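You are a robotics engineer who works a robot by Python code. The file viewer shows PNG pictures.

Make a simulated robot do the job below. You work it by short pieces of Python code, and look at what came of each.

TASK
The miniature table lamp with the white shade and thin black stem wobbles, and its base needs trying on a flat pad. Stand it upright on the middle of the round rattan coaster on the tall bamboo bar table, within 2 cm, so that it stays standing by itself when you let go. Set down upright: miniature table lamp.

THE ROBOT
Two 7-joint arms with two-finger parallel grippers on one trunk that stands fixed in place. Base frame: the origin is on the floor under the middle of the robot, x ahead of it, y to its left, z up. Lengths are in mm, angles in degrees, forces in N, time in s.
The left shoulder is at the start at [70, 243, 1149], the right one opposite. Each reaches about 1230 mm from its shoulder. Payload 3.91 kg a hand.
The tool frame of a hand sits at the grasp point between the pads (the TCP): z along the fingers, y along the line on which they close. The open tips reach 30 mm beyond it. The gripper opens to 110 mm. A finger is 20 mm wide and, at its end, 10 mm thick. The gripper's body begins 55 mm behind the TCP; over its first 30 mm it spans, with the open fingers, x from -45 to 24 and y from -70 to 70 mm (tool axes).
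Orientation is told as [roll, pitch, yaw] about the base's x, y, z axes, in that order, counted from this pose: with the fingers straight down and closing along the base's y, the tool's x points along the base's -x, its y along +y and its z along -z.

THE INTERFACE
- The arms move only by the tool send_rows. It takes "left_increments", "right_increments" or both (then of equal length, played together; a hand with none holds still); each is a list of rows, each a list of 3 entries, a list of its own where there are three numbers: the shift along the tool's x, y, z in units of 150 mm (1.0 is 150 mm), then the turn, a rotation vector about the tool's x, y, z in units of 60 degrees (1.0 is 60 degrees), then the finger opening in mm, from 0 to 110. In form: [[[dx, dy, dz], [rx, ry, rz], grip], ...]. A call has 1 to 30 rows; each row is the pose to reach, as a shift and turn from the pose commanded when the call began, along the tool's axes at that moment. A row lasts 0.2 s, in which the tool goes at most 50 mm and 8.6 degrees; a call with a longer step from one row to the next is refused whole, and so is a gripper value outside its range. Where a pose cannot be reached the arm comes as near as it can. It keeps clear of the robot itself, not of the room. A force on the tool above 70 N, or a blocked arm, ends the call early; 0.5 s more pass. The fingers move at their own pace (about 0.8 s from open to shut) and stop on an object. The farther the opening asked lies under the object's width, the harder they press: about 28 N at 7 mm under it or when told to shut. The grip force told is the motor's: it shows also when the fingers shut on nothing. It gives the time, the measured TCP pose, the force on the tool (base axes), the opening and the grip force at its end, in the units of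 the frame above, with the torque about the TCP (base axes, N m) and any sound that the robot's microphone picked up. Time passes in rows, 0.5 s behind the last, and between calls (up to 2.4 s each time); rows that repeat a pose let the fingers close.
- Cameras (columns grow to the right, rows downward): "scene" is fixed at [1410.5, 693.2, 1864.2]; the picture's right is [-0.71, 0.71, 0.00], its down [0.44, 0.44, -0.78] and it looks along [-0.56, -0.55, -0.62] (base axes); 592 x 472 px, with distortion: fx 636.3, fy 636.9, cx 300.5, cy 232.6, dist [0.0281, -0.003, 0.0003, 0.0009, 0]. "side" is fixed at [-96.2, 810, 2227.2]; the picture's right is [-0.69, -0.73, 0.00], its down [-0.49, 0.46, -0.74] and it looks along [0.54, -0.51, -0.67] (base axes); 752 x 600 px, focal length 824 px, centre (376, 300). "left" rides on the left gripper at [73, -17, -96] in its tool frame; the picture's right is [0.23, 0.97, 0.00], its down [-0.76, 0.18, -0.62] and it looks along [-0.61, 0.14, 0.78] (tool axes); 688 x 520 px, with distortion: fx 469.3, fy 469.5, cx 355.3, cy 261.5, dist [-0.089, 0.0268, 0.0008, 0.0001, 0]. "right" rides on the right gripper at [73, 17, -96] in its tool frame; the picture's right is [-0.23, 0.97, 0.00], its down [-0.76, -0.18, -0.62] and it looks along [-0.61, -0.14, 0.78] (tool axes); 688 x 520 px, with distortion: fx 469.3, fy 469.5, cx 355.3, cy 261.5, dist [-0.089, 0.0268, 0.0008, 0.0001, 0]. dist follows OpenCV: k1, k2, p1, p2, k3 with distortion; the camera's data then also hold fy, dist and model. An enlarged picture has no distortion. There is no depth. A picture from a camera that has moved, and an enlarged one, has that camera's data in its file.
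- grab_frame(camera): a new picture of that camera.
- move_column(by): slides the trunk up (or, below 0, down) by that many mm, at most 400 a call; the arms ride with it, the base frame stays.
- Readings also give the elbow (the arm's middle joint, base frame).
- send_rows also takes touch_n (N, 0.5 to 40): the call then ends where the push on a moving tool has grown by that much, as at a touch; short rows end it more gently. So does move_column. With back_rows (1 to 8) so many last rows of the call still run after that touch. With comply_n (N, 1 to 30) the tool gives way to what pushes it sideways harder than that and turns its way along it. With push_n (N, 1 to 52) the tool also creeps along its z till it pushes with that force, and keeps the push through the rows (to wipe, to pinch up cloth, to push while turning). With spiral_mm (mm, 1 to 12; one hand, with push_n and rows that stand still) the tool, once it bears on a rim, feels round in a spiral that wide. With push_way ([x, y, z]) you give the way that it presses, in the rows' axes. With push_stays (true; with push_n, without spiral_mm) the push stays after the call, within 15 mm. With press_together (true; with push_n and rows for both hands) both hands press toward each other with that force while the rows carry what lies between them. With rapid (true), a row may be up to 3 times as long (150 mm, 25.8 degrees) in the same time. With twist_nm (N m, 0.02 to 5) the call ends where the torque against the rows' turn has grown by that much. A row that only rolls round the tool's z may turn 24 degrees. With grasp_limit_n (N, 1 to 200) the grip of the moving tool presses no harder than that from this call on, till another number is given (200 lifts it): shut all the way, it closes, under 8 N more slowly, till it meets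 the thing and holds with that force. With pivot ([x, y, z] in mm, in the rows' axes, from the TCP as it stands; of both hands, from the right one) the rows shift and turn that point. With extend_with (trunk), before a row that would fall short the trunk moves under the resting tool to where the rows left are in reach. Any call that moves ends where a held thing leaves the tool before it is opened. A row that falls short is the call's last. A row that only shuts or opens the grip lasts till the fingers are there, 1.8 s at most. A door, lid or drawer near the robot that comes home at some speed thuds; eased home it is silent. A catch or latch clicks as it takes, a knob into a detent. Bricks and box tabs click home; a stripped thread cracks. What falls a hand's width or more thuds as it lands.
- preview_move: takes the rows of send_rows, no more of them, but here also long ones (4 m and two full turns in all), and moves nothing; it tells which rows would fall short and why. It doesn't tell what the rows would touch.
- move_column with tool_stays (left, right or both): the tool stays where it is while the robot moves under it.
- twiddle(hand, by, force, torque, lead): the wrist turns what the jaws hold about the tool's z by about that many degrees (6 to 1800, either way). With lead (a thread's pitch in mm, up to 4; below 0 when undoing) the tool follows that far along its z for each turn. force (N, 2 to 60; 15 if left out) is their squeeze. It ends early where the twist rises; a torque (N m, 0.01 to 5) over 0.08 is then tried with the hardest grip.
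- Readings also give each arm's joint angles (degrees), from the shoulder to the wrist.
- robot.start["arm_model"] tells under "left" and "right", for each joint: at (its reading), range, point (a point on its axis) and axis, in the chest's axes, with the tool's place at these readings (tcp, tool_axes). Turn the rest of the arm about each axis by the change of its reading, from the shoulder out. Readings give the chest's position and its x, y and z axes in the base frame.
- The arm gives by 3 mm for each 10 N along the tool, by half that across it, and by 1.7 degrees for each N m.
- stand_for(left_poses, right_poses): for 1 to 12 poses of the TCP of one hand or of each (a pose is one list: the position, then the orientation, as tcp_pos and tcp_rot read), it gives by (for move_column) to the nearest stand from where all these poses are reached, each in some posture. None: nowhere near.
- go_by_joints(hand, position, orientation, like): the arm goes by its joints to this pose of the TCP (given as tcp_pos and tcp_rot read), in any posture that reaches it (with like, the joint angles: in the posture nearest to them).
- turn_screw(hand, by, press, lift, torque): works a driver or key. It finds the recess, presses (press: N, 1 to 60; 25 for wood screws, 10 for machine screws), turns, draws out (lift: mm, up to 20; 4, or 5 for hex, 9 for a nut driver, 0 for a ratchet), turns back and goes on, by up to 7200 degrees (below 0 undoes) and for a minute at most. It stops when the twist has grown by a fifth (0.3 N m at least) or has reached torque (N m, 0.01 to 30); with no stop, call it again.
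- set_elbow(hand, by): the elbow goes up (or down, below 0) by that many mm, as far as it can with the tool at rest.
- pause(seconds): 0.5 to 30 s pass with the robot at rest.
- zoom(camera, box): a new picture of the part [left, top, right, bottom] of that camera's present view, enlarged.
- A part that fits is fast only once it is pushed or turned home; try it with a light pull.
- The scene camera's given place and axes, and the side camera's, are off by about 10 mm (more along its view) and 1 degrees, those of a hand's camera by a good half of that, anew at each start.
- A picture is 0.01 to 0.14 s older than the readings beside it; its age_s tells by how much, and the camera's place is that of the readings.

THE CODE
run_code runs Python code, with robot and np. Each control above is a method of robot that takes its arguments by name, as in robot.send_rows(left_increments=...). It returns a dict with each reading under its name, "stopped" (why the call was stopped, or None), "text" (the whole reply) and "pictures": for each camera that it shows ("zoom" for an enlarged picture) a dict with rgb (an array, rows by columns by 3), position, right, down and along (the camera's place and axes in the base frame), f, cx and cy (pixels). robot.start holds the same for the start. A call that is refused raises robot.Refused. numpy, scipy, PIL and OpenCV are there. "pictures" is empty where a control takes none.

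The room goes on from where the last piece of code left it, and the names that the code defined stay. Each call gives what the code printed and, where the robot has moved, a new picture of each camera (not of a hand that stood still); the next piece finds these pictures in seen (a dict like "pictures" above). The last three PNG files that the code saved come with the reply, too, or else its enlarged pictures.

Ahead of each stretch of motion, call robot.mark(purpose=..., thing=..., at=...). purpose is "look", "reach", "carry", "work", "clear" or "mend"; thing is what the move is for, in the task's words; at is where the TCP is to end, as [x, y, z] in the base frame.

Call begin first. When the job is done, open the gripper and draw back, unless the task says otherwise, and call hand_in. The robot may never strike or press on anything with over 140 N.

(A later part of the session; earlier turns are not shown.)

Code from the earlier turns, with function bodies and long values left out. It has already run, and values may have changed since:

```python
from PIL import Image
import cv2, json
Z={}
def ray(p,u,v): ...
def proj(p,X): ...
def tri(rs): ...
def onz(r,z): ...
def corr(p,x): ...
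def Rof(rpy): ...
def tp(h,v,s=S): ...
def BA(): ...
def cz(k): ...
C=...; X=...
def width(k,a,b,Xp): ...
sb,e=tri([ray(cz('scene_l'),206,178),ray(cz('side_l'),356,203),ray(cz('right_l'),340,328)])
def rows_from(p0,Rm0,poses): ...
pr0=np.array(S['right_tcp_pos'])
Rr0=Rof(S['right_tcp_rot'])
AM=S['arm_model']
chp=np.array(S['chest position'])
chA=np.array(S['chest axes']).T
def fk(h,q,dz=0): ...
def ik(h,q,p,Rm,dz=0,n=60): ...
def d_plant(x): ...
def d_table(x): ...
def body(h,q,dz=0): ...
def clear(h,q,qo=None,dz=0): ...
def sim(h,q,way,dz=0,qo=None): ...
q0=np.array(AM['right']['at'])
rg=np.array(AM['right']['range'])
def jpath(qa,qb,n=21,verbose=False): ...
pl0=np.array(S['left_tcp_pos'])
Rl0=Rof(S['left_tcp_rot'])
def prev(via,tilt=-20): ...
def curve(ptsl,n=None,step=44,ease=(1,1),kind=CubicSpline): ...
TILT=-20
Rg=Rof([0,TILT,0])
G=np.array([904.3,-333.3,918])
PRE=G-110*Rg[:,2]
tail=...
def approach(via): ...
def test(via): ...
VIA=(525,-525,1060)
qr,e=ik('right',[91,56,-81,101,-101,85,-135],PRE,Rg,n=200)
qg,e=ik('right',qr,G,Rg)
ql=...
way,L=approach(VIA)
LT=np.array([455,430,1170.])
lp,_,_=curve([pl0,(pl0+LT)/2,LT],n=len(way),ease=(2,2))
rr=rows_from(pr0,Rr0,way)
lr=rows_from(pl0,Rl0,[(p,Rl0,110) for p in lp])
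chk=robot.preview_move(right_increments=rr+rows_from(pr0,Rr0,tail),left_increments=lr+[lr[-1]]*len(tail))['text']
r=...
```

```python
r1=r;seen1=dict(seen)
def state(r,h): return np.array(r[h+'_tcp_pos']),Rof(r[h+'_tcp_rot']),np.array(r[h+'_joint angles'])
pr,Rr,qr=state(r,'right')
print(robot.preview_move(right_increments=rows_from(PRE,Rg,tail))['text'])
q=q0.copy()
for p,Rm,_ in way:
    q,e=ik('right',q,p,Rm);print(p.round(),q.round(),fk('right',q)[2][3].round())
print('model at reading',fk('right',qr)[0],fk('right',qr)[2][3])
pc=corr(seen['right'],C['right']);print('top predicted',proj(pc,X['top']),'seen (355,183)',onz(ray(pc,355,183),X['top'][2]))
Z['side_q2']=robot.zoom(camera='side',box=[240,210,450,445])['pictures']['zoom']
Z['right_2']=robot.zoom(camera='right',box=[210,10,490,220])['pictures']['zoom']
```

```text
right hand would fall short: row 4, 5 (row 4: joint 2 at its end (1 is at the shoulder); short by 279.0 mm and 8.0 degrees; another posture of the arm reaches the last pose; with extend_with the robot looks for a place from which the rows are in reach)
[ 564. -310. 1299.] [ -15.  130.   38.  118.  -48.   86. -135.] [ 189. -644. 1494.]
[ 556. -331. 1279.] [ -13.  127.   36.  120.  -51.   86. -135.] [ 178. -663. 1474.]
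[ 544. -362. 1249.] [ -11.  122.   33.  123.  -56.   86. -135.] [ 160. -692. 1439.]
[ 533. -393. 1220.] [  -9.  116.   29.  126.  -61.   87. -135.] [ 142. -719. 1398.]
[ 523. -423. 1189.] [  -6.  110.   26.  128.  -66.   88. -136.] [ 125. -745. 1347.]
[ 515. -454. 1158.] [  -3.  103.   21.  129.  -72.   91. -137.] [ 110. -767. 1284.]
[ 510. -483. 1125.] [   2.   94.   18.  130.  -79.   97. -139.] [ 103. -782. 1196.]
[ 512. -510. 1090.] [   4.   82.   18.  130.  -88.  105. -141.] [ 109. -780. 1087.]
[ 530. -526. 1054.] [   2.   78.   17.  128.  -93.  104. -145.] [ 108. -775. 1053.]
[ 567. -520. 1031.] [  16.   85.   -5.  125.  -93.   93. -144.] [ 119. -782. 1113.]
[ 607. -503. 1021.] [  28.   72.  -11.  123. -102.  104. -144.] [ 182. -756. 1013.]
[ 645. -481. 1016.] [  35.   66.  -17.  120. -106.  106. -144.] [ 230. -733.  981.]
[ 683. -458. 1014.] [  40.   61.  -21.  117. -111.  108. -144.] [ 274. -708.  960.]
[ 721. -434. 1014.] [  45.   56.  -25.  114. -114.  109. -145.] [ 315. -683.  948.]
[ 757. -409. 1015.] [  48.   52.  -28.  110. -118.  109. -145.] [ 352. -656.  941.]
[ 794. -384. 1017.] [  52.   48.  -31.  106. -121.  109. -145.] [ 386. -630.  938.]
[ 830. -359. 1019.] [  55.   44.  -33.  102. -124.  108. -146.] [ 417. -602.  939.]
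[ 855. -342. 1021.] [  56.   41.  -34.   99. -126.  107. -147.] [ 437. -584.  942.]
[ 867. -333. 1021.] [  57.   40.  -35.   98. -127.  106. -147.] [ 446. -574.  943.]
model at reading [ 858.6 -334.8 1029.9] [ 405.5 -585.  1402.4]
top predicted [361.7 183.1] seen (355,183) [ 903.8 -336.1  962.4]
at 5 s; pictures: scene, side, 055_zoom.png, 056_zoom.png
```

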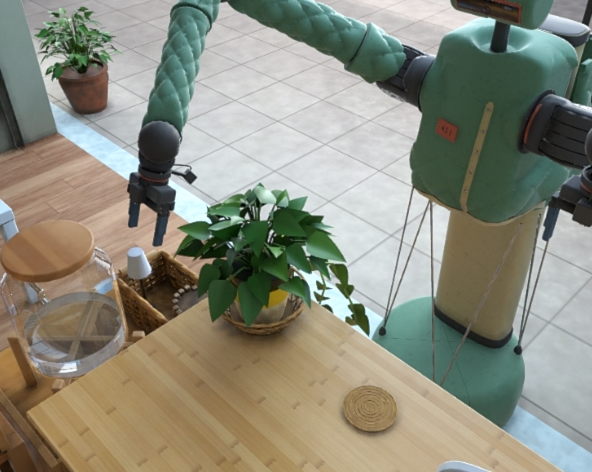

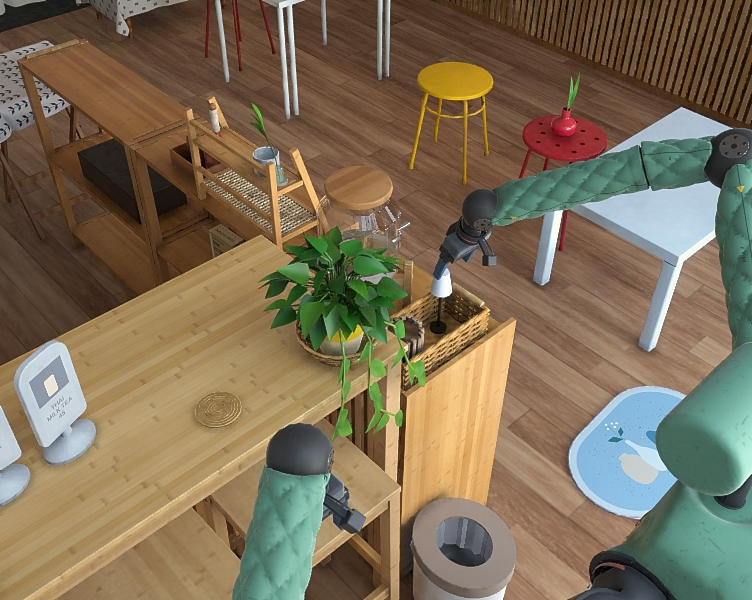

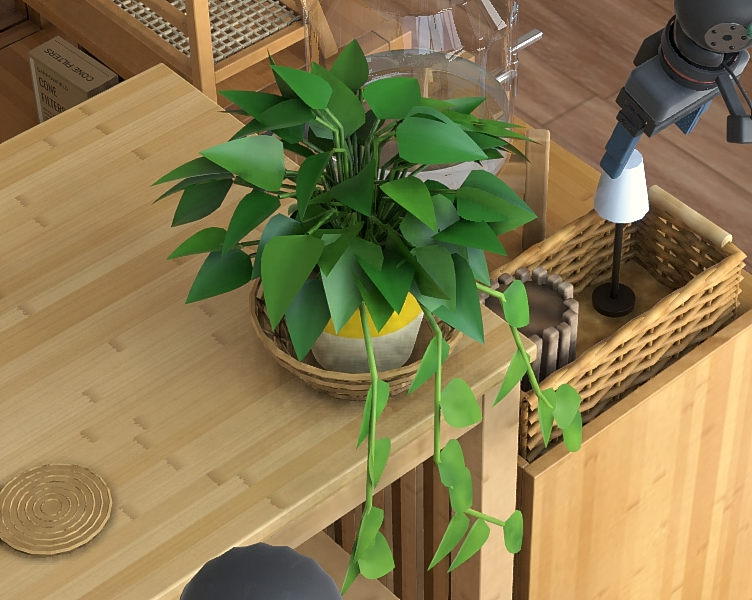

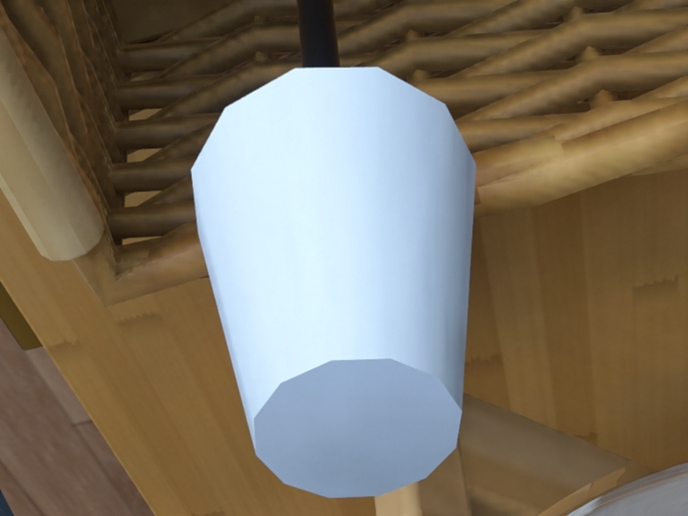

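```python
def rod(a,t):
    K=np.array([[0,-a[2],a[1]],[a[2],0,-a[0]],[-a[1],a[0],0]]);return np.eye(3)+np.sin(t)*K+(1-np.cos(t))*K@K
MM={h:(np.array(m['point']),np.array(m['axis'])/np.linalg.norm(m['axis'],axis=1)[:,None],np.array(m['at']),np.array(m['tcp']),np.array(m['tool_axes']).T) for h,m in AM.items()}
def fk(h,q,dz=0):
    Pn,An,at,tc,ta=MM[h];Rm=np.eye(3);t=np.zeros(3);ps=np.zeros((7,3));ax=np.zeros((7,3));d=np.radians(np.array(q)-at)
    for i in range(7):
        ps[i]=Rm@Pn[i]+t;ax[i]=Rm@An[i];Rm=Rm@rod(An[i],d[i]);t=ps[i]-Rm@Pn[i]
    o=chp+[0,0,dz]
    return chA@(Rm@tc+t)+o,chA@Rm@ta,ps@chA.T+o,ax@chA.T
def follow(q,wps,dz=0,n=8):
    p0=fk('right',q,dz)[0]
    for p in wps:
        for s in np.linspace(0,1,n+1)[1:]: q,e=ik('right',q,p0+(np.array(p)-p0)*s,Rg,dz)
        p0=np.array(p,float)
    return q
def selfmotion(q,p,Rm,dz=0,step=6,n=60):
    out=[q]
    for sg in(1,-1):
        qq=q.copy();prevn=None
        for _ in range(n):
            pp,RR,ps,ax=fk('right',qq,dz);J=np.r_[np.cross(ax,pp-ps).T/400,ax.T];nv=np.linalg.svd(J)[2][-1]
            nv=nv*np.sign(nv[0])*sg if prevn is None else nv*np.sign(nv@prevn)
            prevn=nv;qq=qq+step*nv
            if (qq<rg[:,0]+3).any() or (qq>rg[:,1]-3).any():break
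            qq,e=ik('right',qq,p,Rm,dz);out.append(qq)
    return out
upt=Rg.T@[0,0,1]
def jp(qa,qb,n=13,verbose=False,dz=0):
    a=fk('right',qa,dz)[0];b=fk('right',qb,dz)[0];dev=0;zmin=1e9;L=0;pp=a;ang=0
    for s in np.linspace(0,1,n):
        p,Rm,ps,_=fk('right',qa+(qb-qa)*s,dz)
        t=np.clip((p-a)@(b-a)/((b-a)@(b-a)+1e-6),0,1);dev=max(dev,np.linalg.norm(p-a-t*(b-a)));zmin=min(zmin,p[2]);L+=np.linalg.norm(p-pp);pp=p
        an=np.degrees(np.arccos(min(1,(Rm@upt)[2])));ang=max(ang,an)
        if verbose:print(round(s,2),p.round(),round(an,1),'elbow',ps[3].round())
    return np.array([dev,min(a[2],b[2])-zmin,L,ang])
qG=follow(qr,[G]);print(qG)
res=[]
for zr in(930,1060):
  Bs={}
  for B in([520,-400,zr],[540,-300,zr],[560,-150,zr],[590,0,zr]):
    qb,e=ik('right',[85,55,-85,125,-105,85,-110],np.array(B,float),Rg,n=200);Bs[tuple(B)]=[x for x in selfmotion(qb,np.array(B,float),Rg) if x[1]<88]
  for A in([700,-400,zr],[620,-400,zr],[600,-480,zr],[520,-420,zr],[520,-500,zr],[470,-400,zr]):
    qa=follow(qG,[[904,-333,zr],A])
    print('A',A,qa.round(),fk('right',qa)[2][3].round())
    for B,qs in Bs.items():
        ms=[jp(qa,qb) for qb in qs];i=int(np.argmin([m[3]+m[2]/30+max(0,m[1]-40) for m in ms]))
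        tot=np.linalg.norm(np.array(A)-[904,-333,zr])+ms[i][2]+np.linalg.norm(np.array(B)-[600,30,zr])
        print('    B',B,ms[i].round(),'tot',round(tot),qs[i].round(),fk('right',qs[i])[2][3].round())
```

```text
[ -59.7  142.4   36.2   92.   -80.1   42.8 -133.9]
A [700, -400, 930] [ -41.  125.   23.  120.  -97.   45. -122.] [ 310. -676. 1371.]
    B (520, -400, 930) [176.  10. 445.   5.] tot 1097 [  81.   87.  -87.  141. -112.   75. -123.] [ 132. -781. 1141.]
    B (540, -300, 930) [204.  32. 503.   8.] tot 1054 [  82.   73.  -87.  142. -114.   82. -110.] [ 258. -751. 1124.]
    B (560, -150, 930) [192.  71. 641.  15.] tot 1040 [  76.   52.  -80.  139. -117.   94.  -95.] [ 425. -644. 1065.]
    B (590, 0, 930) [174.  84. 843.  45.] tot 1089 [ 120.   22. -126.  129. -103.   59.  -72.] [ 524. -414. 1390.]
A [620, -400, 930] [ -33.  119.   16.  130. -103.   48. -117.] [ 251. -709. 1359.]
    B (520, -400, 930) [125.   8. 302.   3.] tot 1032 [  81.   87.  -87.  141. -112.   75. -123.] [ 132. -781. 1141.]
    B (540, -300, 930) [131.  28. 361.   8.] tot 988 [  82.   73.  -87.  142. -114.   82. -110.] [ 258. -751. 1124.]
    B (560, -150, 930) [119.  64. 498.  13.] tot 974 [  69.   50.  -73.  139. -119.   98.  -98.] [ 420. -637. 1023.]
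    B (590, 0, 930) [103.  75. 653.  38.] tot 977 [ 111.   27. -117.  129. -106.   69.  -75.] [ 540. -456. 1314.]
A [600, -480, 930] [ -21.  106.    7.  128. -102.   55. -131.] [ 159. -761. 1282.]
    B (520, -400, 930) [ 59.  11. 181.   3.] tot 956 [  81.   87.  -87.  141. -112.   75. -123.] [ 132. -781. 1141.]
    B (540, -300, 930) [ 57.  32. 261.   8.] tot 935 [  82.   73.  -87.  142. -114.   82. -110.] [ 258. -751. 1124.]
    B (560, -150, 930) [ 72.  64. 417.  15.] tot 939 [  76.   52.  -80.  139. -117.   94.  -95.] [ 425. -644. 1065.]
    B (590, 0, 930) [ 75.  74. 593.  38.] tot 962 [ 114.   25. -120.  129. -105.   66.  -74.] [ 536. -444. 1340.]
A [520, -420, 930] [ -12.  107.   -2.  140. -109.   57. -120.] [ 138. -762. 1291.]
    B (520, -400, 930) [ 42.   8. 109.   3.] tot 940 [  81.   87.  -87.  141. -112.   75. -123.] [ 132. -781. 1141.]
    B (540, -300, 930) [ 27.  24. 183.   7.] tot 912 [  82.   73.  -87.  142. -114.   82. -110.] [ 258. -751. 1124.]
    B (560, -150, 930) [ 50.  50. 332.  12.] tot 910 [  72.   51.  -76.  139. -118.   96.  -97.] [ 422. -641. 1044.]
    B (590, 0, 930) [ 57.  53. 500.  36.] tot 925 [ 114.   25. -120.  129. -105.   66.  -74.] [ 536. -444. 1340.]
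A [520, -500, 930] [  21.  103.  -33.  135. -105.   58. -134.] [  63. -775. 1254.]
    B (520, -400, 930) [ 15.  12. 107.   3.] tot 964 [  81.   87.  -87.  141. -112.   75. -123.] [ 132. -781. 1141.]
    B (540, -300, 930) [ 27.  26. 212.   6.] tot 966 [  82.   73.  -87.  142. -114.   82. -110.] [ 258. -751. 1124.]
    B (560, -150, 930) [ 48.  47. 371.  10.] tot 974 [  72.   51.  -76.  139. -118.   96.  -97.] [ 422. -641. 1044.]
    B (590, 0, 930) [ 66.  55. 530.  23.] tot 980 [ 101.   30. -107.  129. -109.   79.  -78.] [ 548. -484. 1234.]
A [470, -400, 930] [  -0.   98.  -10.  144. -110.   66. -121.] [ 106. -779. 1220.]
    B (520, -400, 930) [15.  4. 55.  2.] tot 932 [  81.   87.  -87.  141. -112.   75. -123.] [ 132. -781. 1141.]
    B (540, -300, 930) [ 18.  17. 134.   6.] tot 909 [  82.   73.  -87.  142. -114.   82. -110.] [ 258. -751. 1124.]
    B (560, -150, 930) [ 43.  40. 293.   8.] tot 916 [  58.   47.  -61.  139. -122.  105. -102.] [ 410. -620.  958.]
    B (590, 0, 930) [ 49.  42. 447.  28.] tot 917 [ 105.   29. -110.  129. -108.   76.  -77.] [ 546. -477. 1260.]
A [700, -400, 1060] [ -32.  122.   28.  119.  -85.   57. -131.] [ 257. -691. 1390.]
    B (520, -400, 1060) [ 94.   4. 283.   2.] tot 935 [  35.   80.  -18.  140.  -98.   96. -127.] [ 161. -773. 1082.]
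    B (540, -300, 1060) [160.  36. 407.   7.] tot 957 [  52.   62.  -33.  141. -103.  110. -116.] [ 306. -710. 1006.]
    B (560, -150, 1060) [168.  69. 590.  23.] tot 989 [100.  52. -88. 138. -98.  90. -94.] [ 427. -645. 1216.]
    B (590, 0, 1060) [155.  79. 751.  43.] tot 997 [ 124.   28. -113.  128.  -90.   69.  -83.] [ 487. -468. 1412.]
A [620, -400, 1060] [ -23.  115.   23.  129.  -89.   61. -127.] [ 195. -726. 1361.]
    B (520, -400, 1060) [ 62.   4. 175.   1.] tot 904 [  32.   78.  -14.  140.  -99.   98. -128.] [ 166. -770. 1063.]
    B (540, -300, 1060) [103.  32. 290.   6.] tot 917 [  52.   62.  -33.  141. -103.  110. -116.] [ 306. -710. 1006.]
    B (560, -150, 1060) [ 95.  58. 450.  22.] tot 926 [100.  52. -88. 138. -98.  90. -94.] [ 427. -645. 1216.]
    B (590, 0, 1060) [ 74.  56. 647.  47.] tot 970 [ 136.   22. -126.  128.  -84.   56.  -83.] [ 440. -415. 1505.]
A [600, -480, 1060] [ -12.  101.   17.  127.  -92.   72. -138.] [ 128. -772. 1255.]
    B (520, -400, 1060) [ 29.   7. 132.   2.] tot 907 [  39.   81.  -22.  140.  -98.   94. -127.] [ 156. -776. 1096.]
    B (540, -300, 1060) [ 51.  34. 240.   6.] tot 913 [  52.   62.  -33.  141. -103.  110. -116.] [ 306. -710. 1006.]
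    B (560, -150, 1060) [ 57.  56. 392.  19.] tot 914 [100.  52. -88. 138. -98.  90. -94.] [ 427. -645. 1216.]
    B (590, 0, 1060) [ 71.  65. 553.  35.] tot 923 [ 121.   29. -110.  128.  -92.   73.  -83.] [ 496. -477. 1388.]
A [520, -420, 1060] [  -2.   96.   12.  139.  -94.   79. -129.] [ 108. -780. 1215.]
    B (520, -400, 1060) [15.  6. 50.  0.] tot 881 [  27.   65.   -2.  140. -103.  112. -130.] [ 206. -732.  959.]
    B (540, -300, 1060) [ 24.  23. 151.   4.] tot 881 [  52.   62.  -33.  141. -103.  110. -116.] [ 306. -710. 1006.]
    B (560, -150, 1060) [ 42.  40. 304.  16.] tot 882 [  93.   51.  -80.  138. -100.   95.  -95.] [ 435. -643. 1175.]
    B (590, 0, 1060) [ 51.  40. 467.  32.] tot 893 [ 121.   29. -110.  128.  -92.   73.  -83.] [ 496. -477. 1388.]
A [520, -500, 1060] [   4.   69.   21.  135. -102.  107. -144.] [ 116. -753.  970.]
    B (520, -400, 1060) [  3.   1. 100.   0.] tot 956 [  27.   68.   -5.  140. -102.  108. -129.] [ 194. -745.  987.]
    B (540, -300, 1060) [ 14.   3. 204.   3.] tot 958 [  62.   67.  -45.  141. -101.  103. -114.] [ 290. -730. 1062.]
    B (560, -150, 1060) [ 35.  24. 363.   9.] tot 966 [  72.   46.  -57.  138. -105.  111.  -98.] [ 455. -610. 1046.]
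    B (590, 0, 1060) [ 64.  38. 530.  17.] tot 980 [  83.   30.  -72.  128. -106.  107.  -88.] [ 554. -481. 1103.]
A [470, -400, 1060] [  14.   81.    5.  144.  -95.   97. -127.] [ 125. -778. 1078.]
    B (520, -400, 1060) [ 0.  0. 41.  1.] tot 917 [  35.   80.  -18.  140.  -98.   96. -127.] [ 161. -773. 1082.]
    B (540, -300, 1060) [ 13.  10. 125.   3.] tot 900 [  52.   62.  -33.  141. -103.  110. -116.] [ 306. -710. 1006.]
    B (560, -150, 1060) [ 33.  26. 279.   9.] tot 903 [  72.   46.  -57.  138. -105.  111.  -98.] [ 455. -610. 1046.]
    B (590, 0, 1060) [ 62.  38. 447.  16.] tot 917 [  80.   29.  -68.  128. -108.  110.  -89.] [ 555. -473. 1077.]
at 5 s; pictures: none, as the robot has not moved
```

```python
Z['scene_2']=robot.zoom(camera='scene',box=[90,185,215,285])['pictures']['zoom']
Z['side_2']=robot.zoom(camera='side',box=[395,235,520,335])['pictures']['zoom']
Z['right_3']=robot.zoom(camera='right',box=[170,30,540,308])['pictures']['zoom']
def draw(k,Ps,name):
    im=np.ascontiguousarray(Z[k]['rgb']).copy();im=cv2.resize(im,None,fx=1.5,fy=1.5,interpolation=cv2.INTER_CUBIC);p=cz(k)
    for Xp in Ps:
        u=(proj(p,Xp)+.5)*1.5-.5;cv2.circle(im,(int(round(u[0]*16)),int(round(u[1]*16))),28,(255,0,0),-1,cv2.LINE_AA,4)
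    Image.fromarray(im).save(name)
def ring(c,rad,n=24,Rm=np.eye(3)): return [np.array(c)+Rm@[rad*np.cos(a),rad*np.sin(a),0] for a in np.linspace(0,2*np.pi,n,endpoint=False)]
tips=[tp('right',[sx*10,sy*(42.5+t),30],r1) for sx in(-1,1) for sy in(-1,1) for t in(0,10)]
lamp=ring(X['top'],16.8)+ring(sb,26.5)+ring(X['base'],21.5)
for k in('scene_2','side_2','right_3'): draw(k,tips+lamp,k+'.png')
```

```text
at 5 s; pictures: scene_2.png, side_2.png, right_3.png
```

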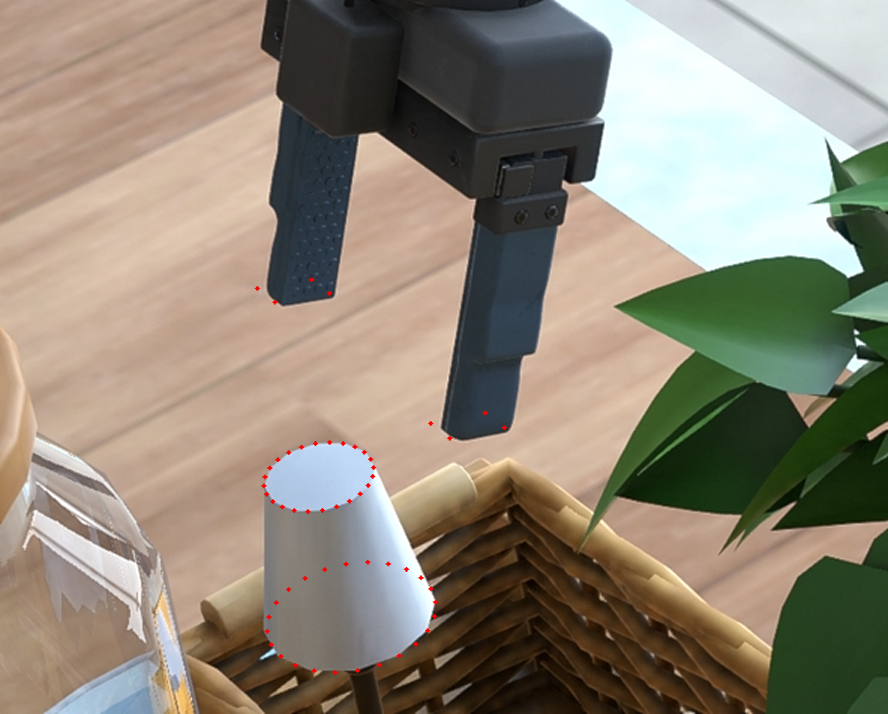

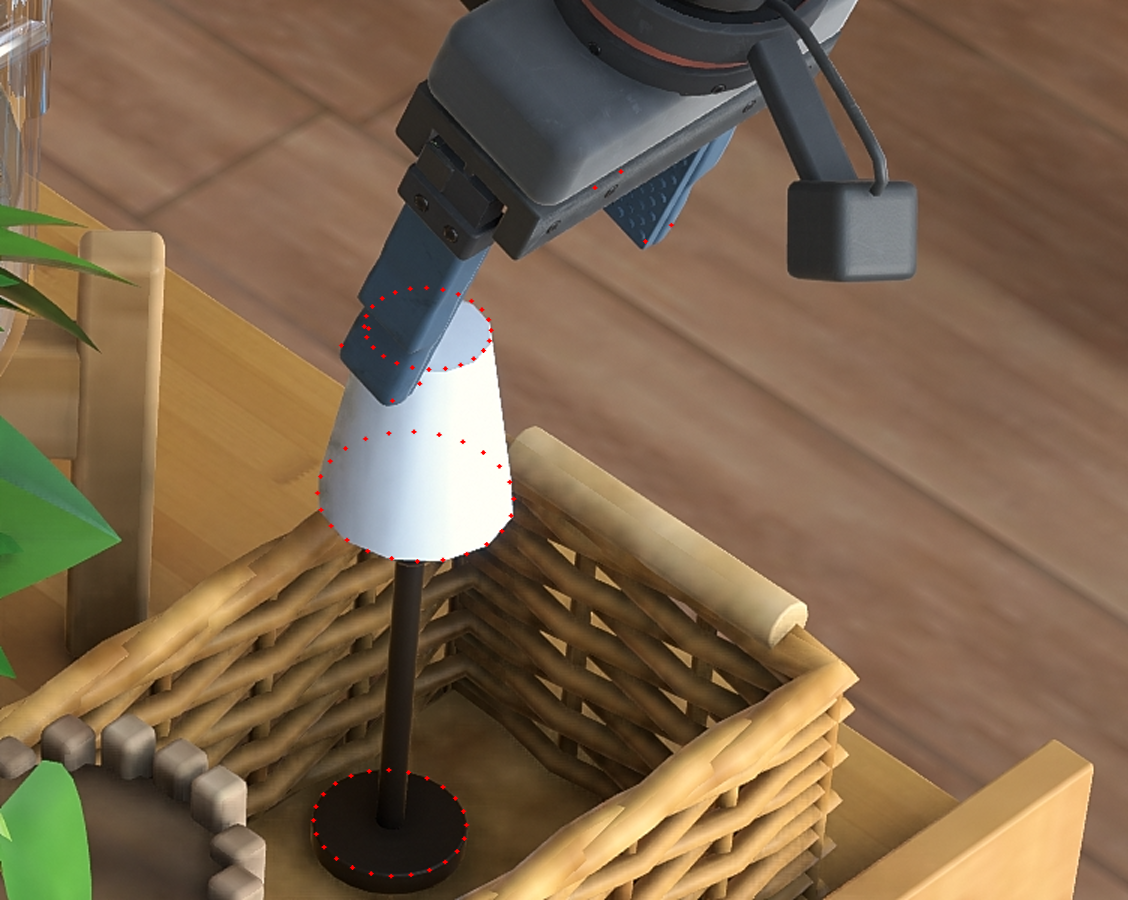

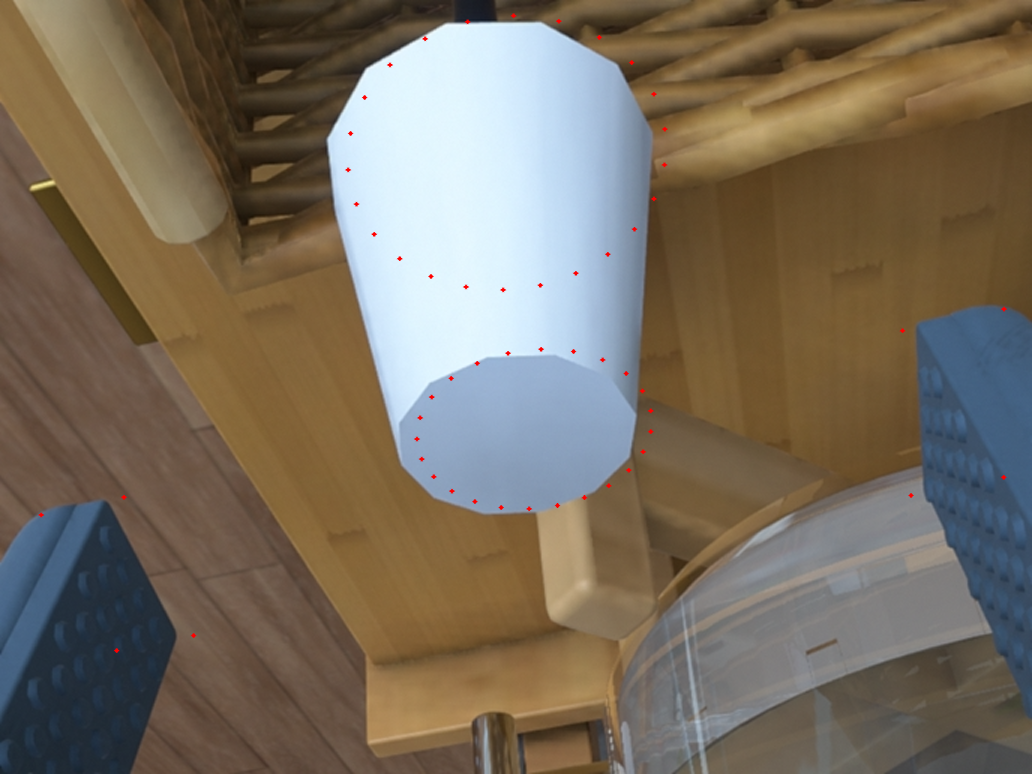

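```python
Gr=np.array([904.8,-335.6,919.]);Gc=PRE+(Gr-pr)
way=[(PRE+(Gc-PRE)*a,Rg,g) for a,g in((.2,83),(.5,79),(.78,75),(.94,72),(1,72))]+[(Gc,Rg,0)]
robot.mark(purpose='reach',thing='miniature table lamp',at=Gr.tolist())
r=robot.send_rows(right_increments=rows_from(PRE,Rg,way),grasp_limit_n=16);print(r['text'])
```

```text
clock: 8.5
left_tcp_pos: [454.5, 431.0, 1169.9]
left_tcp_rot: [0.0, 0.1, 0.0]
left_wrist_force: [-0.1, -0.3, 0.2]
left_wrist_torque: [-0.01, 0.02, -0.03]
left_gripper_width: 110.0
left_grip_force: 0.1
left_joint angles: [111.6, 86.0, -81.4, 134.8, 112.9, -109.6, 52.9]
left_elbow: [139.1, 781.4, 1185.6]
right_tcp_pos: [904.3, -336.1, 919.3]
right_tcp_rot: [-0.2, -20.0, -0.1]
right_wrist_force: [-0.4, -0.1, -0.2]
right_wrist_torque: [0.02, -0.01, 0.02]
right_gripper_width: 52.7
right_grip_force: 16.3
right_joint angles: [-58.5, 141.6, 35.8, 93.4, -81.0, 43.0, -133.2]
right_elbow: [456.3, -561.6, 1351.1]
right joints allow a turn about the tool's z of: [310.0, -40.0]
trunk travel left (down, up): [-594.0, 346.0]
chest position: [9.2, 2.4, 1148.6]
chest axes: [[1.0, 0.0, -0.0078], [0.0, 1.0, -0.0014], [0.0078, 0.0014, 1.0]]
at 9 s; pictures: scene, right, side
```

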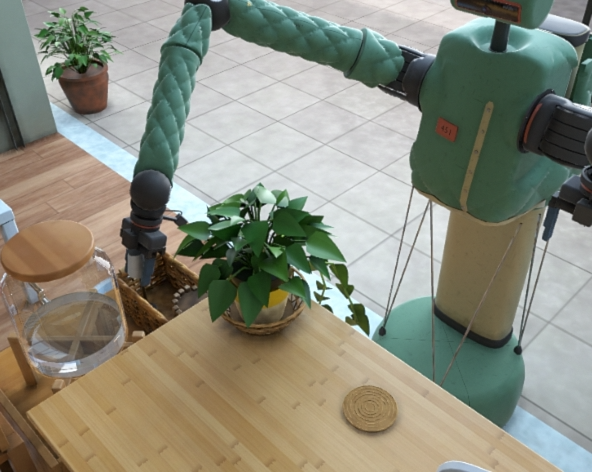

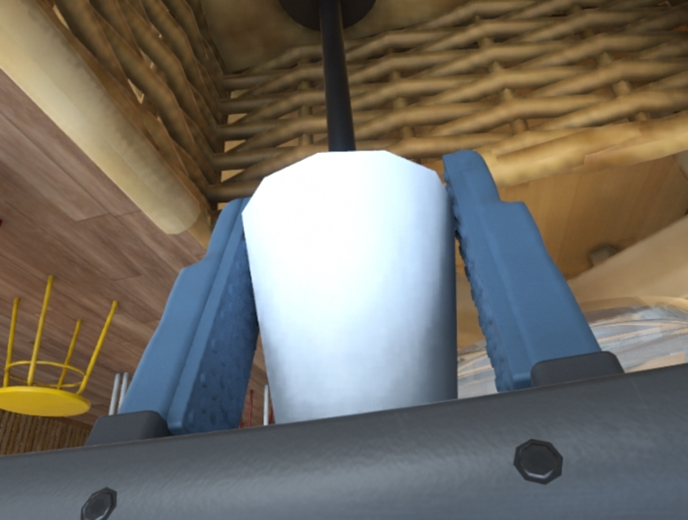

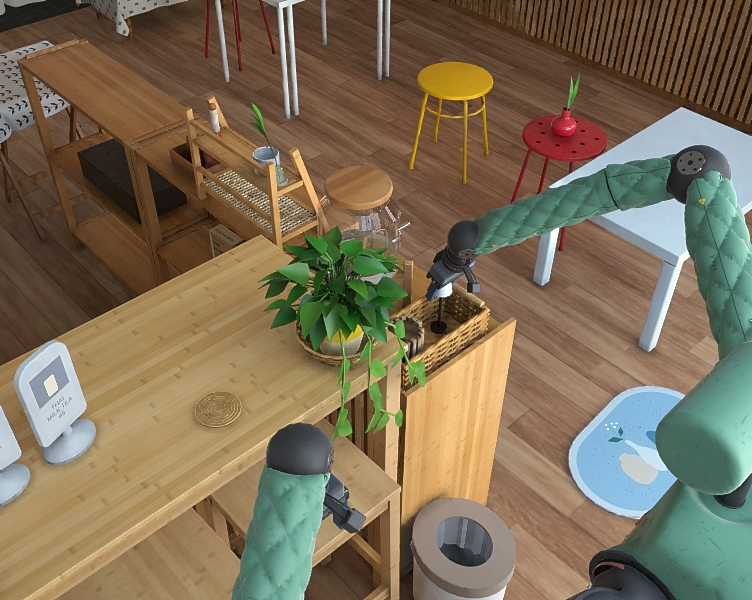

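```python
r2=r;seen2=dict(seen)
Z['side_g']=robot.zoom(camera='side',box=[380,250,510,370])['pictures']['zoom']
robot.mark(purpose='carry',thing='miniature table lamp',at=[904,-336,1199])
r=robot.move_column(by=280);print(r['text'])
draw('side_g',lamp,'g.png')
```

```text
clock: 12.6
left_tcp_pos: [454.4, 431.0, 1448.5]
left_tcp_rot: [0.0, 0.1, 0.0]
left_wrist_force: [-0.5, 0.2, 1.4]
left_wrist_torque: [0.01, -0.03, -0.02]
left_gripper_width: 110.0
left_grip_force: 0.1
left_joint angles: [113.3, 86.2, -83.1, 135.0, 113.1, -109.5, 52.9]
left_elbow: [136.2, 779.5, 1463.4]
right_tcp_pos: [905.6, -335.8, 1198.5]
right_tcp_rot: [-0.2, -20.0, -0.1]
right_wrist_force: [-0.4, -0.2, -0.7]
right_wrist_torque: [0.0, 0.03, 0.0]
right_gripper_width: 52.7
right_grip_force: 16.5
right_joint angles: [-58.5, 141.3, 36.0, 93.7, -81.4, 43.2, -132.9]
right_elbow: [458.4, -563.8, 1631.2]
trunk travel left (down, up): [-874.0, 66.0]
chest position: [11.1, 2.4, 1428.1]
chest axes: [[1.0, 0.0, -0.008], [0.0, 1.0, -0.0015], [0.008, 0.0015, 1.0]]
at 13 s; pictures: scene, right, left, side, g.png
```

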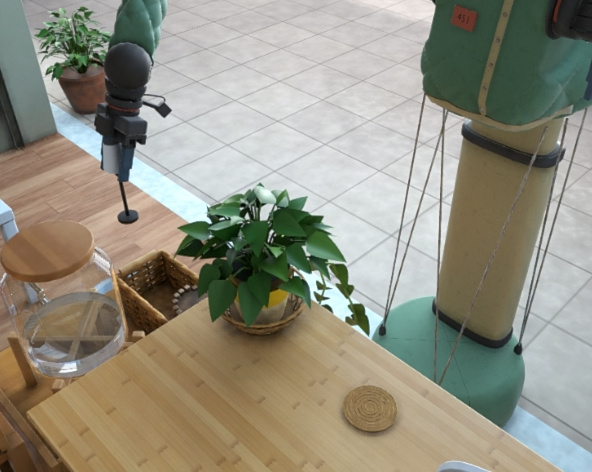

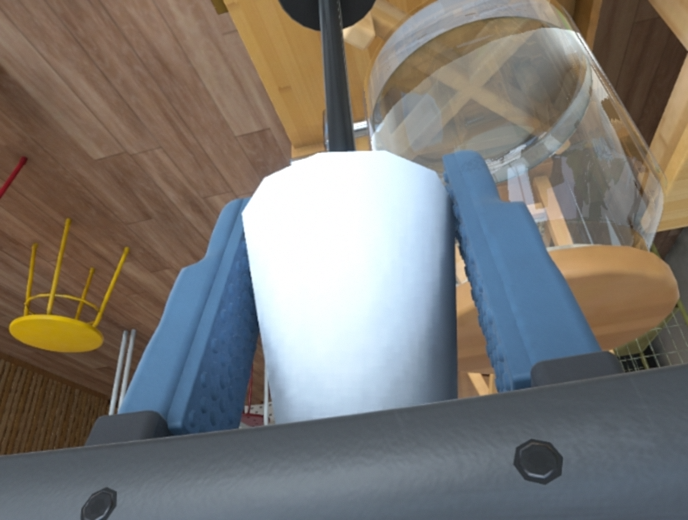

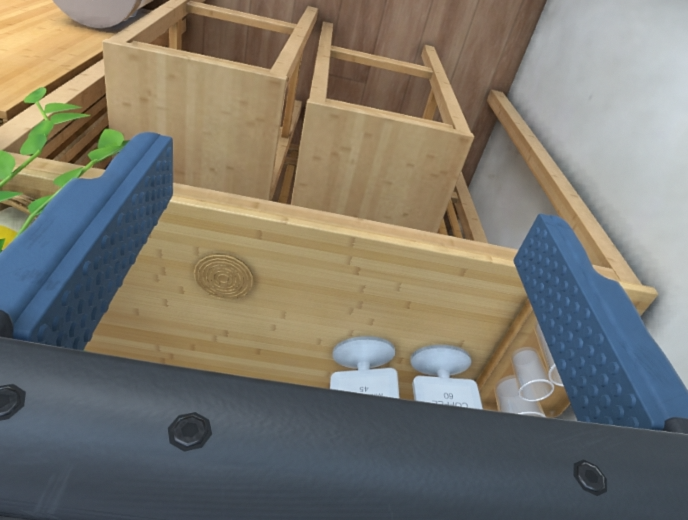

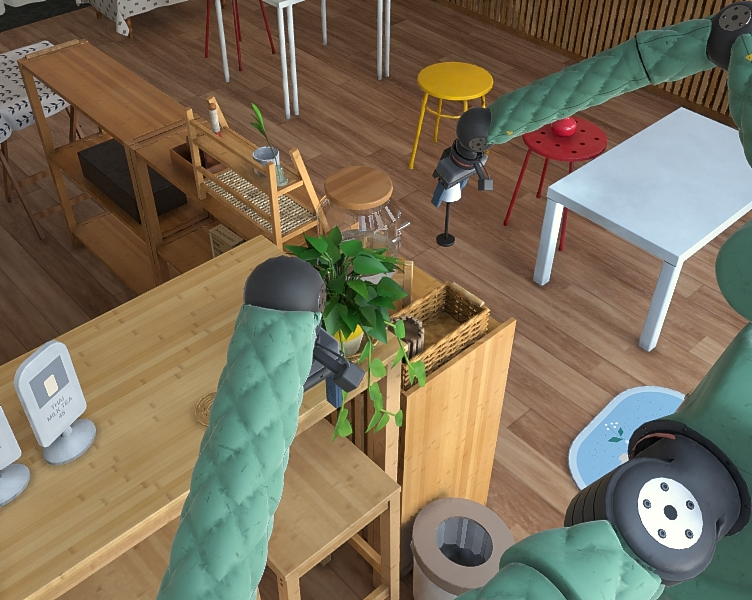

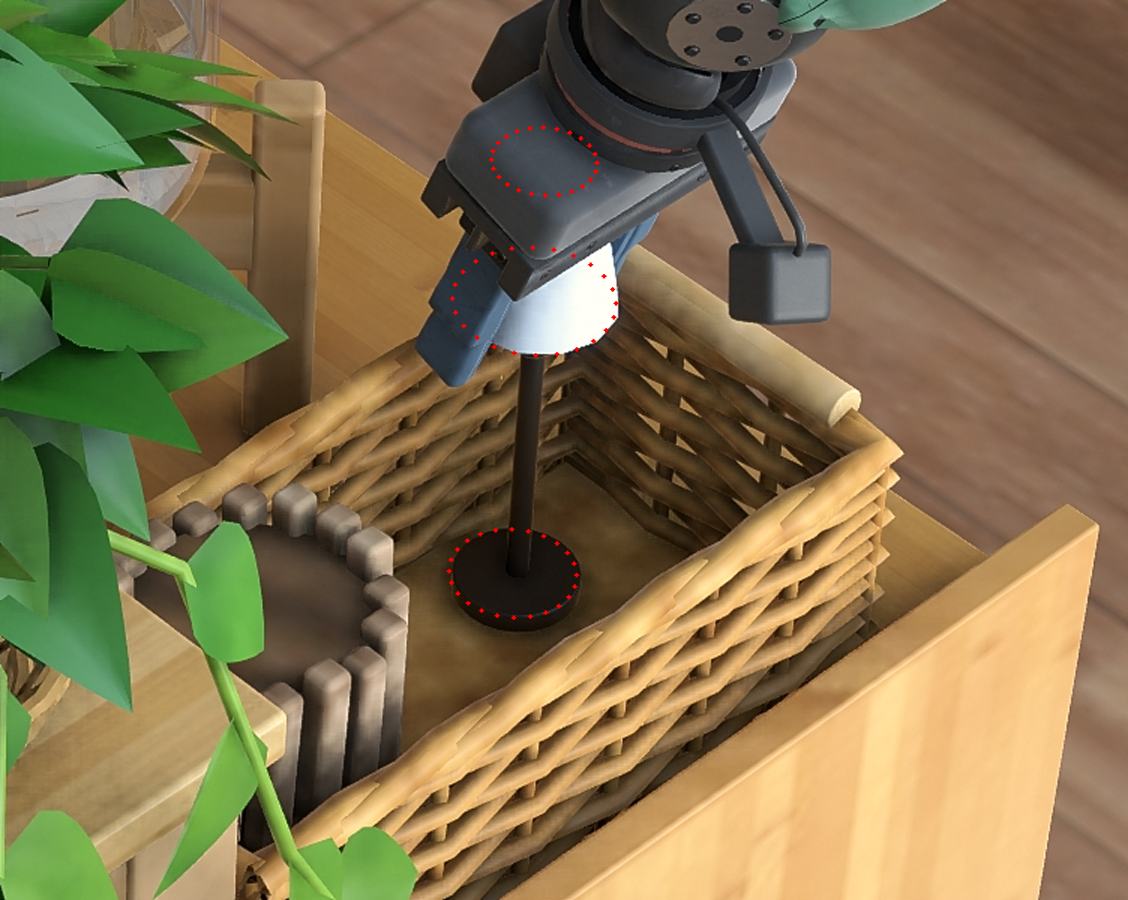

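```python
r3=r;seen3=dict(seen)
Z['left_c2']=robot.zoom(camera='left',box=[165,232,285,322])['pictures']['zoom']
pr,Rr,qr=state(r,'right')
A_=np.array([620,-415,1200.])
ps,f,L=curve([pr,(pr+A_)/2,A_],ease=(2,2),step=44)
robot.mark(purpose='carry',thing='miniature table lamp',at=A_.tolist())
r=robot.send_rows(right_increments=rows_from(pr,Rg,[(p,Rg,0) for p in ps]));print(r['text'])
pr,Rr,qr=state(r,'right');DZ=r['chest position'][2]-chp[2]
off=pr-fk('right',qr,DZ)[0];print('model offset',off)
for B in([570,-300,1210],[570,-250,1220],[575,-200,1220],[580,-150,1220],[580,-150,1250],[590,-80,1250]):
    Bm=np.array(B)-off
    qb,e=ik('right',[85,55,-85,125,-105,85,-110],Bm,Rg,DZ,n=200)
    print(B)
    for x in sorted(selfmotion(qb,Bm,Rg,DZ,step=12,n=4),key=lambda x:x[0]): print('   ',x.round(),jp(qr,x,dz=DZ).round(),fk('right',x,DZ)[2][3].round())
```

```text
clock: 14.9
left_tcp_pos: [455.4, 429.2, 1449.6]
left_tcp_rot: [0.0, 0.1, 0.0]
left_wrist_force: [-0.2, -0.1, 0.4]
left_wrist_torque: [0.0, 0.0, 0.01]
left_gripper_width: 110.0
left_grip_force: 0.0
left_joint angles: [113.1, 85.9, -83.3, 134.6, 112.8, -109.4, 52.7]
left_elbow: [136.3, 779.5, 1463.1]
right_tcp_pos: [618.1, -417.9, 1199.1]
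right_tcp_rot: [-0.1, -20.0, -0.1]
right_wrist_force: [0.2, -0.3, -1.0]
right_wrist_torque: [0.02, 0.0, 0.0]
right_gripper_width: 52.7
right_grip_force: 16.4
right_joint angles: [-32.0, 115.8, 15.1, 129.8, -104.7, 49.9, -119.3]
right_elbow: [232.1, -728.3, 1616.4]
right joints allow a turn about the tool's z of: [290.0, -60.0]
trunk travel left (down, up): [-874.0, 66.0]
chest position: [7.3, -0.5, 1427.8]
chest axes: [[1.0, 0.0002, -0.0055], [-0.0002, 1.0, -0.0001], [0.0055, 0.0001, 1.0]]
model offset [ 6.   0.6 -4.3]
[570, -300, 1210]
    [  52.   68.  -52.  139. -116.   92. -116.] [ 93.  19. 302.   4.] [ 264. -733. 1303.]
    [  59.   70.  -61.  139. -115.   89. -115.] [ 96.  19. 309.   5.] [ 266. -739. 1332.]
    [  67.   71.  -70.  139. -114.   86. -114.] [ 99.  21. 317.   6.] [ 267. -743. 1358.]
    [  75.   72.  -78.  139. -114.   84. -112.] [103.  22. 325.   7.] [ 269. -745. 1381.]
    [  82.   72.  -87.  139. -113.   82. -111.] [106.  24. 332.   8.] [ 271. -746. 1404.]
    [  90.   72.  -95.  139. -113.   79. -110.] [109.  27. 339.  10.] [ 273. -746. 1426.]
    [  98.   71. -104.  139. -112.   77. -109.] [111.  29. 346.  11.] [ 275. -745. 1449.]
    [ 106.   71. -113.  139. -112.   74. -108.] [112.  33. 353.  13.] [ 277. -742. 1473.]
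    [ 113.   69. -121.  139. -111.   71. -107.] [111.  37. 361.  15.] [ 280. -738. 1499.]
[570, -250, 1220]
    [  54.   60.  -53.  140. -117.   99. -112.] [ 92.  26. 352.   6.] [ 318. -699. 1274.]
    [  61.   63.  -61.  140. -116.   95. -110.] [ 94.  25. 356.   7.] [ 320. -709. 1309.]
    [  68.   64.  -70.  140. -115.   91. -108.] [ 96.  26. 361.   8.] [ 322. -715. 1342.]
    [  76.   65.  -78.  140. -114.   88. -107.] [ 98.  27. 366.  10.] [ 324. -719. 1372.]
    [  84.   66.  -87.  140. -113.   85. -105.] [ 99.  28. 371.  11.] [ 326. -720. 1402.]
    [  91.   65.  -95.  140. -112.   82. -104.] [101.  30. 376.  13.] [ 327. -720. 1431.]
    [  99.   65. -104.  140. -111.   79. -103.] [101.  33. 381.  15.] [ 329. -718. 1460.]
    [ 106.   64. -112.  140. -111.   75. -101.] [100.  35. 386.  17.] [ 331. -714. 1491.]
    [ 114.   62. -120.  140. -110.   71. -100.] [100.  38. 395.  19.] [ 333. -707. 1525.]
[575, -200, 1220]
    [  55.   53.  -55.  139. -119.  104. -108.] [ 94.  42. 411.   8.] [ 369. -656. 1246.]
    [  62.   55.  -63.  139. -117.   99. -105.] [ 94.  40. 412.  10.] [ 373. -669. 1286.]
    [  69.   57.  -71.  139. -116.   95. -103.] [ 94.  39. 413.  11.] [ 376. -678. 1325.]
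    [  76.   58.  -79.  139. -115.   91. -101.] [ 95.  39. 416.  12.] [ 379. -683. 1362.]
    [  84.   59.  -87.  139. -113.   87. -100.] [ 95.  39. 418.  14.] [ 381. -686. 1398.]
    [  91.   59.  -95.  139. -112.   84.  -98.] [ 95.  40. 420.  16.] [ 383. -685. 1433.]
    [  99.   58. -104.  139. -111.   80.  -96.] [ 95.  41. 423.  18.] [ 385. -682. 1469.]
    [ 106.   57. -112.  139. -111.   75.  -95.] [ 94.  43. 427.  20.] [ 386. -676. 1507.]
    [ 113.   55. -120.  139. -110.   71.  -93.] [ 93.  46. 436.  23.] [ 388. -666. 1546.]
[580, -150, 1220]
    [  56.   46.  -56.  137. -121.  108. -104.] [ 97.  59. 474.  10.] [ 414. -608. 1223.]
    [  63.   48.  -64.  137. -119.  103. -102.] [ 96.  56. 472.  12.] [ 420. -624. 1268.]
    [  70.   50.  -72.  137. -117.   99.  -99.] [ 95.  53. 470.  13.] [ 425. -635. 1311.]
    [  77.   51.  -79.  137. -115.   94.  -97.] [ 93.  51. 469.  15.] [ 429. -642. 1353.]
    [  84.   52.  -87.  137. -114.   90.  -95.] [ 92.  50. 469.  17.] [ 432. -645. 1394.]
    [  92.   52.  -95.  137. -112.   85.  -93.] [ 92.  49. 469.  19.] [ 434. -644. 1436.]
    [  99.   51. -103.  137. -111.   81.  -91.] [ 92.  50. 469.  21.] [ 435. -640. 1478.]
    [ 106.   49. -111.  137. -110.   76.  -89.] [ 90.  51. 471.  24.] [ 436. -632. 1521.]
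    [ 113.   47. -119.  137. -109.   71.  -87.] [ 88.  51. 480.  27.] [ 436. -618. 1565.]
[580, -150, 1250]
    [  59.   45.  -55.  137. -118.  110. -104.] [ 92.  42. 469.  11.] [ 426. -604. 1237.]
    [  65.   48.  -62.  137. -116.  105. -101.] [ 90.  38. 466.  13.] [ 429. -621. 1282.]
    [  72.   50.  -70.  137. -113.  100.  -99.] [ 89.  36. 465.  14.] [ 431. -633. 1326.]
    [  79.   51.  -78.  137. -112.   96.  -97.] [ 89.  34. 464.  16.] [ 433. -641. 1368.]
    [  87.   52.  -86.  137. -110.   91.  -95.] [ 89.  33. 464.  18.] [ 433. -645. 1410.]
    [  94.   52.  -94.  137. -109.   86.  -94.] [ 89.  33. 464.  20.] [ 433. -645. 1451.]
    [ 101.   51. -102.  137. -107.   82.  -92.] [ 88.  34. 464.  22.] [ 432. -641. 1493.]
    [ 108.   50. -110.  137. -106.   77.  -90.] [ 86.  34. 467.  25.] [ 430. -634. 1536.]
    [ 115.   48. -117.  137. -105.   72.  -89.] [ 84.  34. 475.  28.] [ 427. -622. 1580.]
[590, -80, 1250]
    [  66.   38.  -64.  134. -118.  109.  -97.] [ 94.  61. 556.  16.] [ 485. -551. 1264.]
    [  73.   40.  -71.  134. -115.  104.  -94.] [ 92.  56. 551.  17.] [ 490. -566. 1312.]
    [  80.   42.  -79.  134. -113.   98.  -92.] [ 90.  53. 546.  19.] [ 493. -575. 1361.]
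    [  87.   42.  -86.  134. -110.   93.  -90.] [ 89.  50. 542.  22.] [ 494. -580. 1408.]
    [  94.   42.  -94.  134. -109.   88.  -88.] [ 87.  48. 538.  24.] [ 493. -580. 1456.]
    [ 101.   42. -101.  134. -107.   82.  -86.] [ 85.  45. 535.  27.] [ 491. -575. 1505.]
    [ 108.   40. -109.  134. -105.   77.  -84.] [ 81.  43. 533.  30.] [ 487. -565. 1553.]
    [ 115.   38. -116.  134. -103.   71.  -83.] [ 77.  43. 540.  33.] [ 481. -550. 1602.]
at 15 s; pictures: scene, right, side, 066_zoom.png
```

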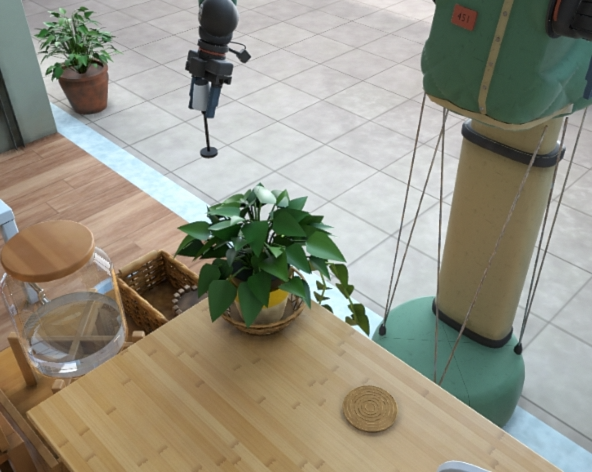

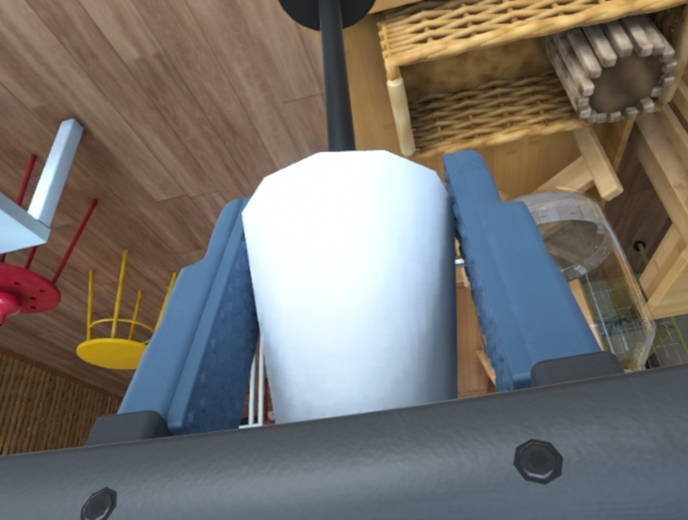

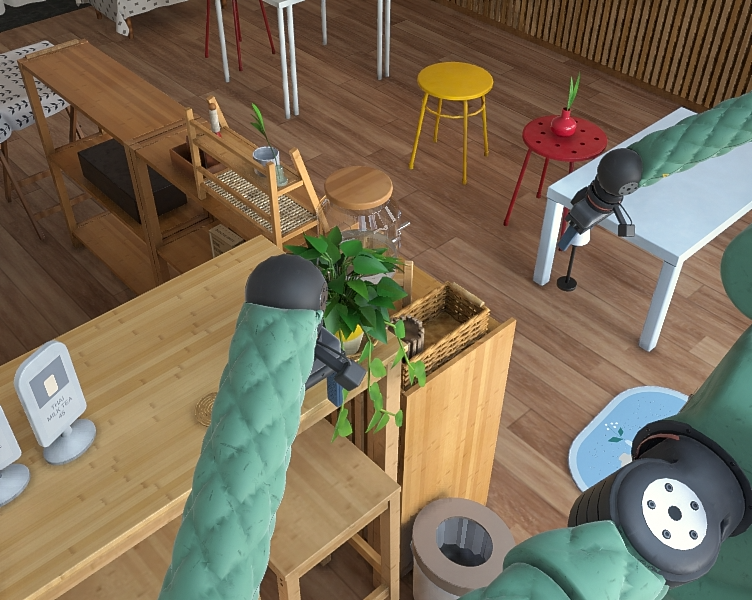

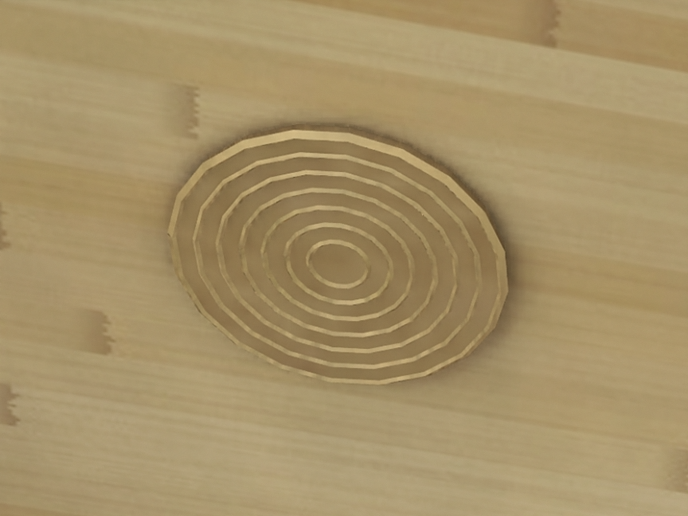

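```python
B_=np.array([570,-250,1220.])
qb,e=ik('right',[88,65.5,-91,140,-113,83,-105],B_-off,Rg,DZ);print(qb,jp(qr,qb,verbose=True,dz=DZ,n=7))
robot.mark(purpose='carry',thing='miniature table lamp',at=B_.tolist())
try:
    r=robot.go_by_joints(hand='right',position=B_.tolist(),orientation=[0,-20,0],like=qb.tolist());print(r['text'])
except robot.Refused as ex: print('refused',ex)
```

```text
0.0 [ 612. -418. 1203.] 0.0 elbow [ 229. -726. 1617.]
0.17 [ 573. -486. 1211.] 1.4 elbow [ 139. -760. 1578.]
0.33 [ 546. -493. 1195.] 5.6 elbow [  94. -779. 1505.]
0.5 [ 542. -451. 1178.] 10.2 elbow [ 103. -784. 1428.]
0.67 [ 551. -380. 1176.] 12.1 elbow [ 160. -775. 1375.]
0.83 [ 561. -305. 1194.] 9.0 elbow [ 243. -753. 1369.]
1.0 [ 564. -251. 1224.] 0.0 elbow [ 327. -720. 1417.]
[  87.7   65.6  -91.2  139.6 -112.5   83.3 -104.5] [100.1  27.3 368.2  12.1]
clock: 23.3
left_tcp_pos: [454.9, 430.8, 1450.2]
left_tcp_rot: [0.0, 0.1, 0.0]
left_wrist_force: [0.7, 0.4, 0.0]
left_wrist_torque: [-0.05, 0.01, 0.0]
left_gripper_width: 110.0
left_grip_force: 0.1
left_joint angles: [113.2, 86.0, -83.2, 134.7, 112.9, -109.5, 52.8]
left_elbow: [135.7, 781.4, 1461.3]
right_tcp_pos: [569.1, -250.2, 1220.5]
right_tcp_rot: [-0.2, -19.7, 0.2]
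right_wrist_force: [-0.6, -0.1, -1.3]
right_wrist_torque: [0.02, 0.01, 0.03]
right_gripper_width: 52.7
right_grip_force: 16.0
right_joint angles: [85.1, 65.8, -88.5, 139.9, -112.9, 84.3, -105.1]
right_elbow: [323.0, -719.9, 1406.0]
trunk travel left (down, up): [-874.0, 66.0]
chest position: [8.6, -0.3, 1428.1]
chest axes: [[1.0, 0.0, -0.0061], [0.0, 1.0, -0.0009], [0.0061, 0.0009, 1.0]]
at 23 s; pictures: scene, right, side
```

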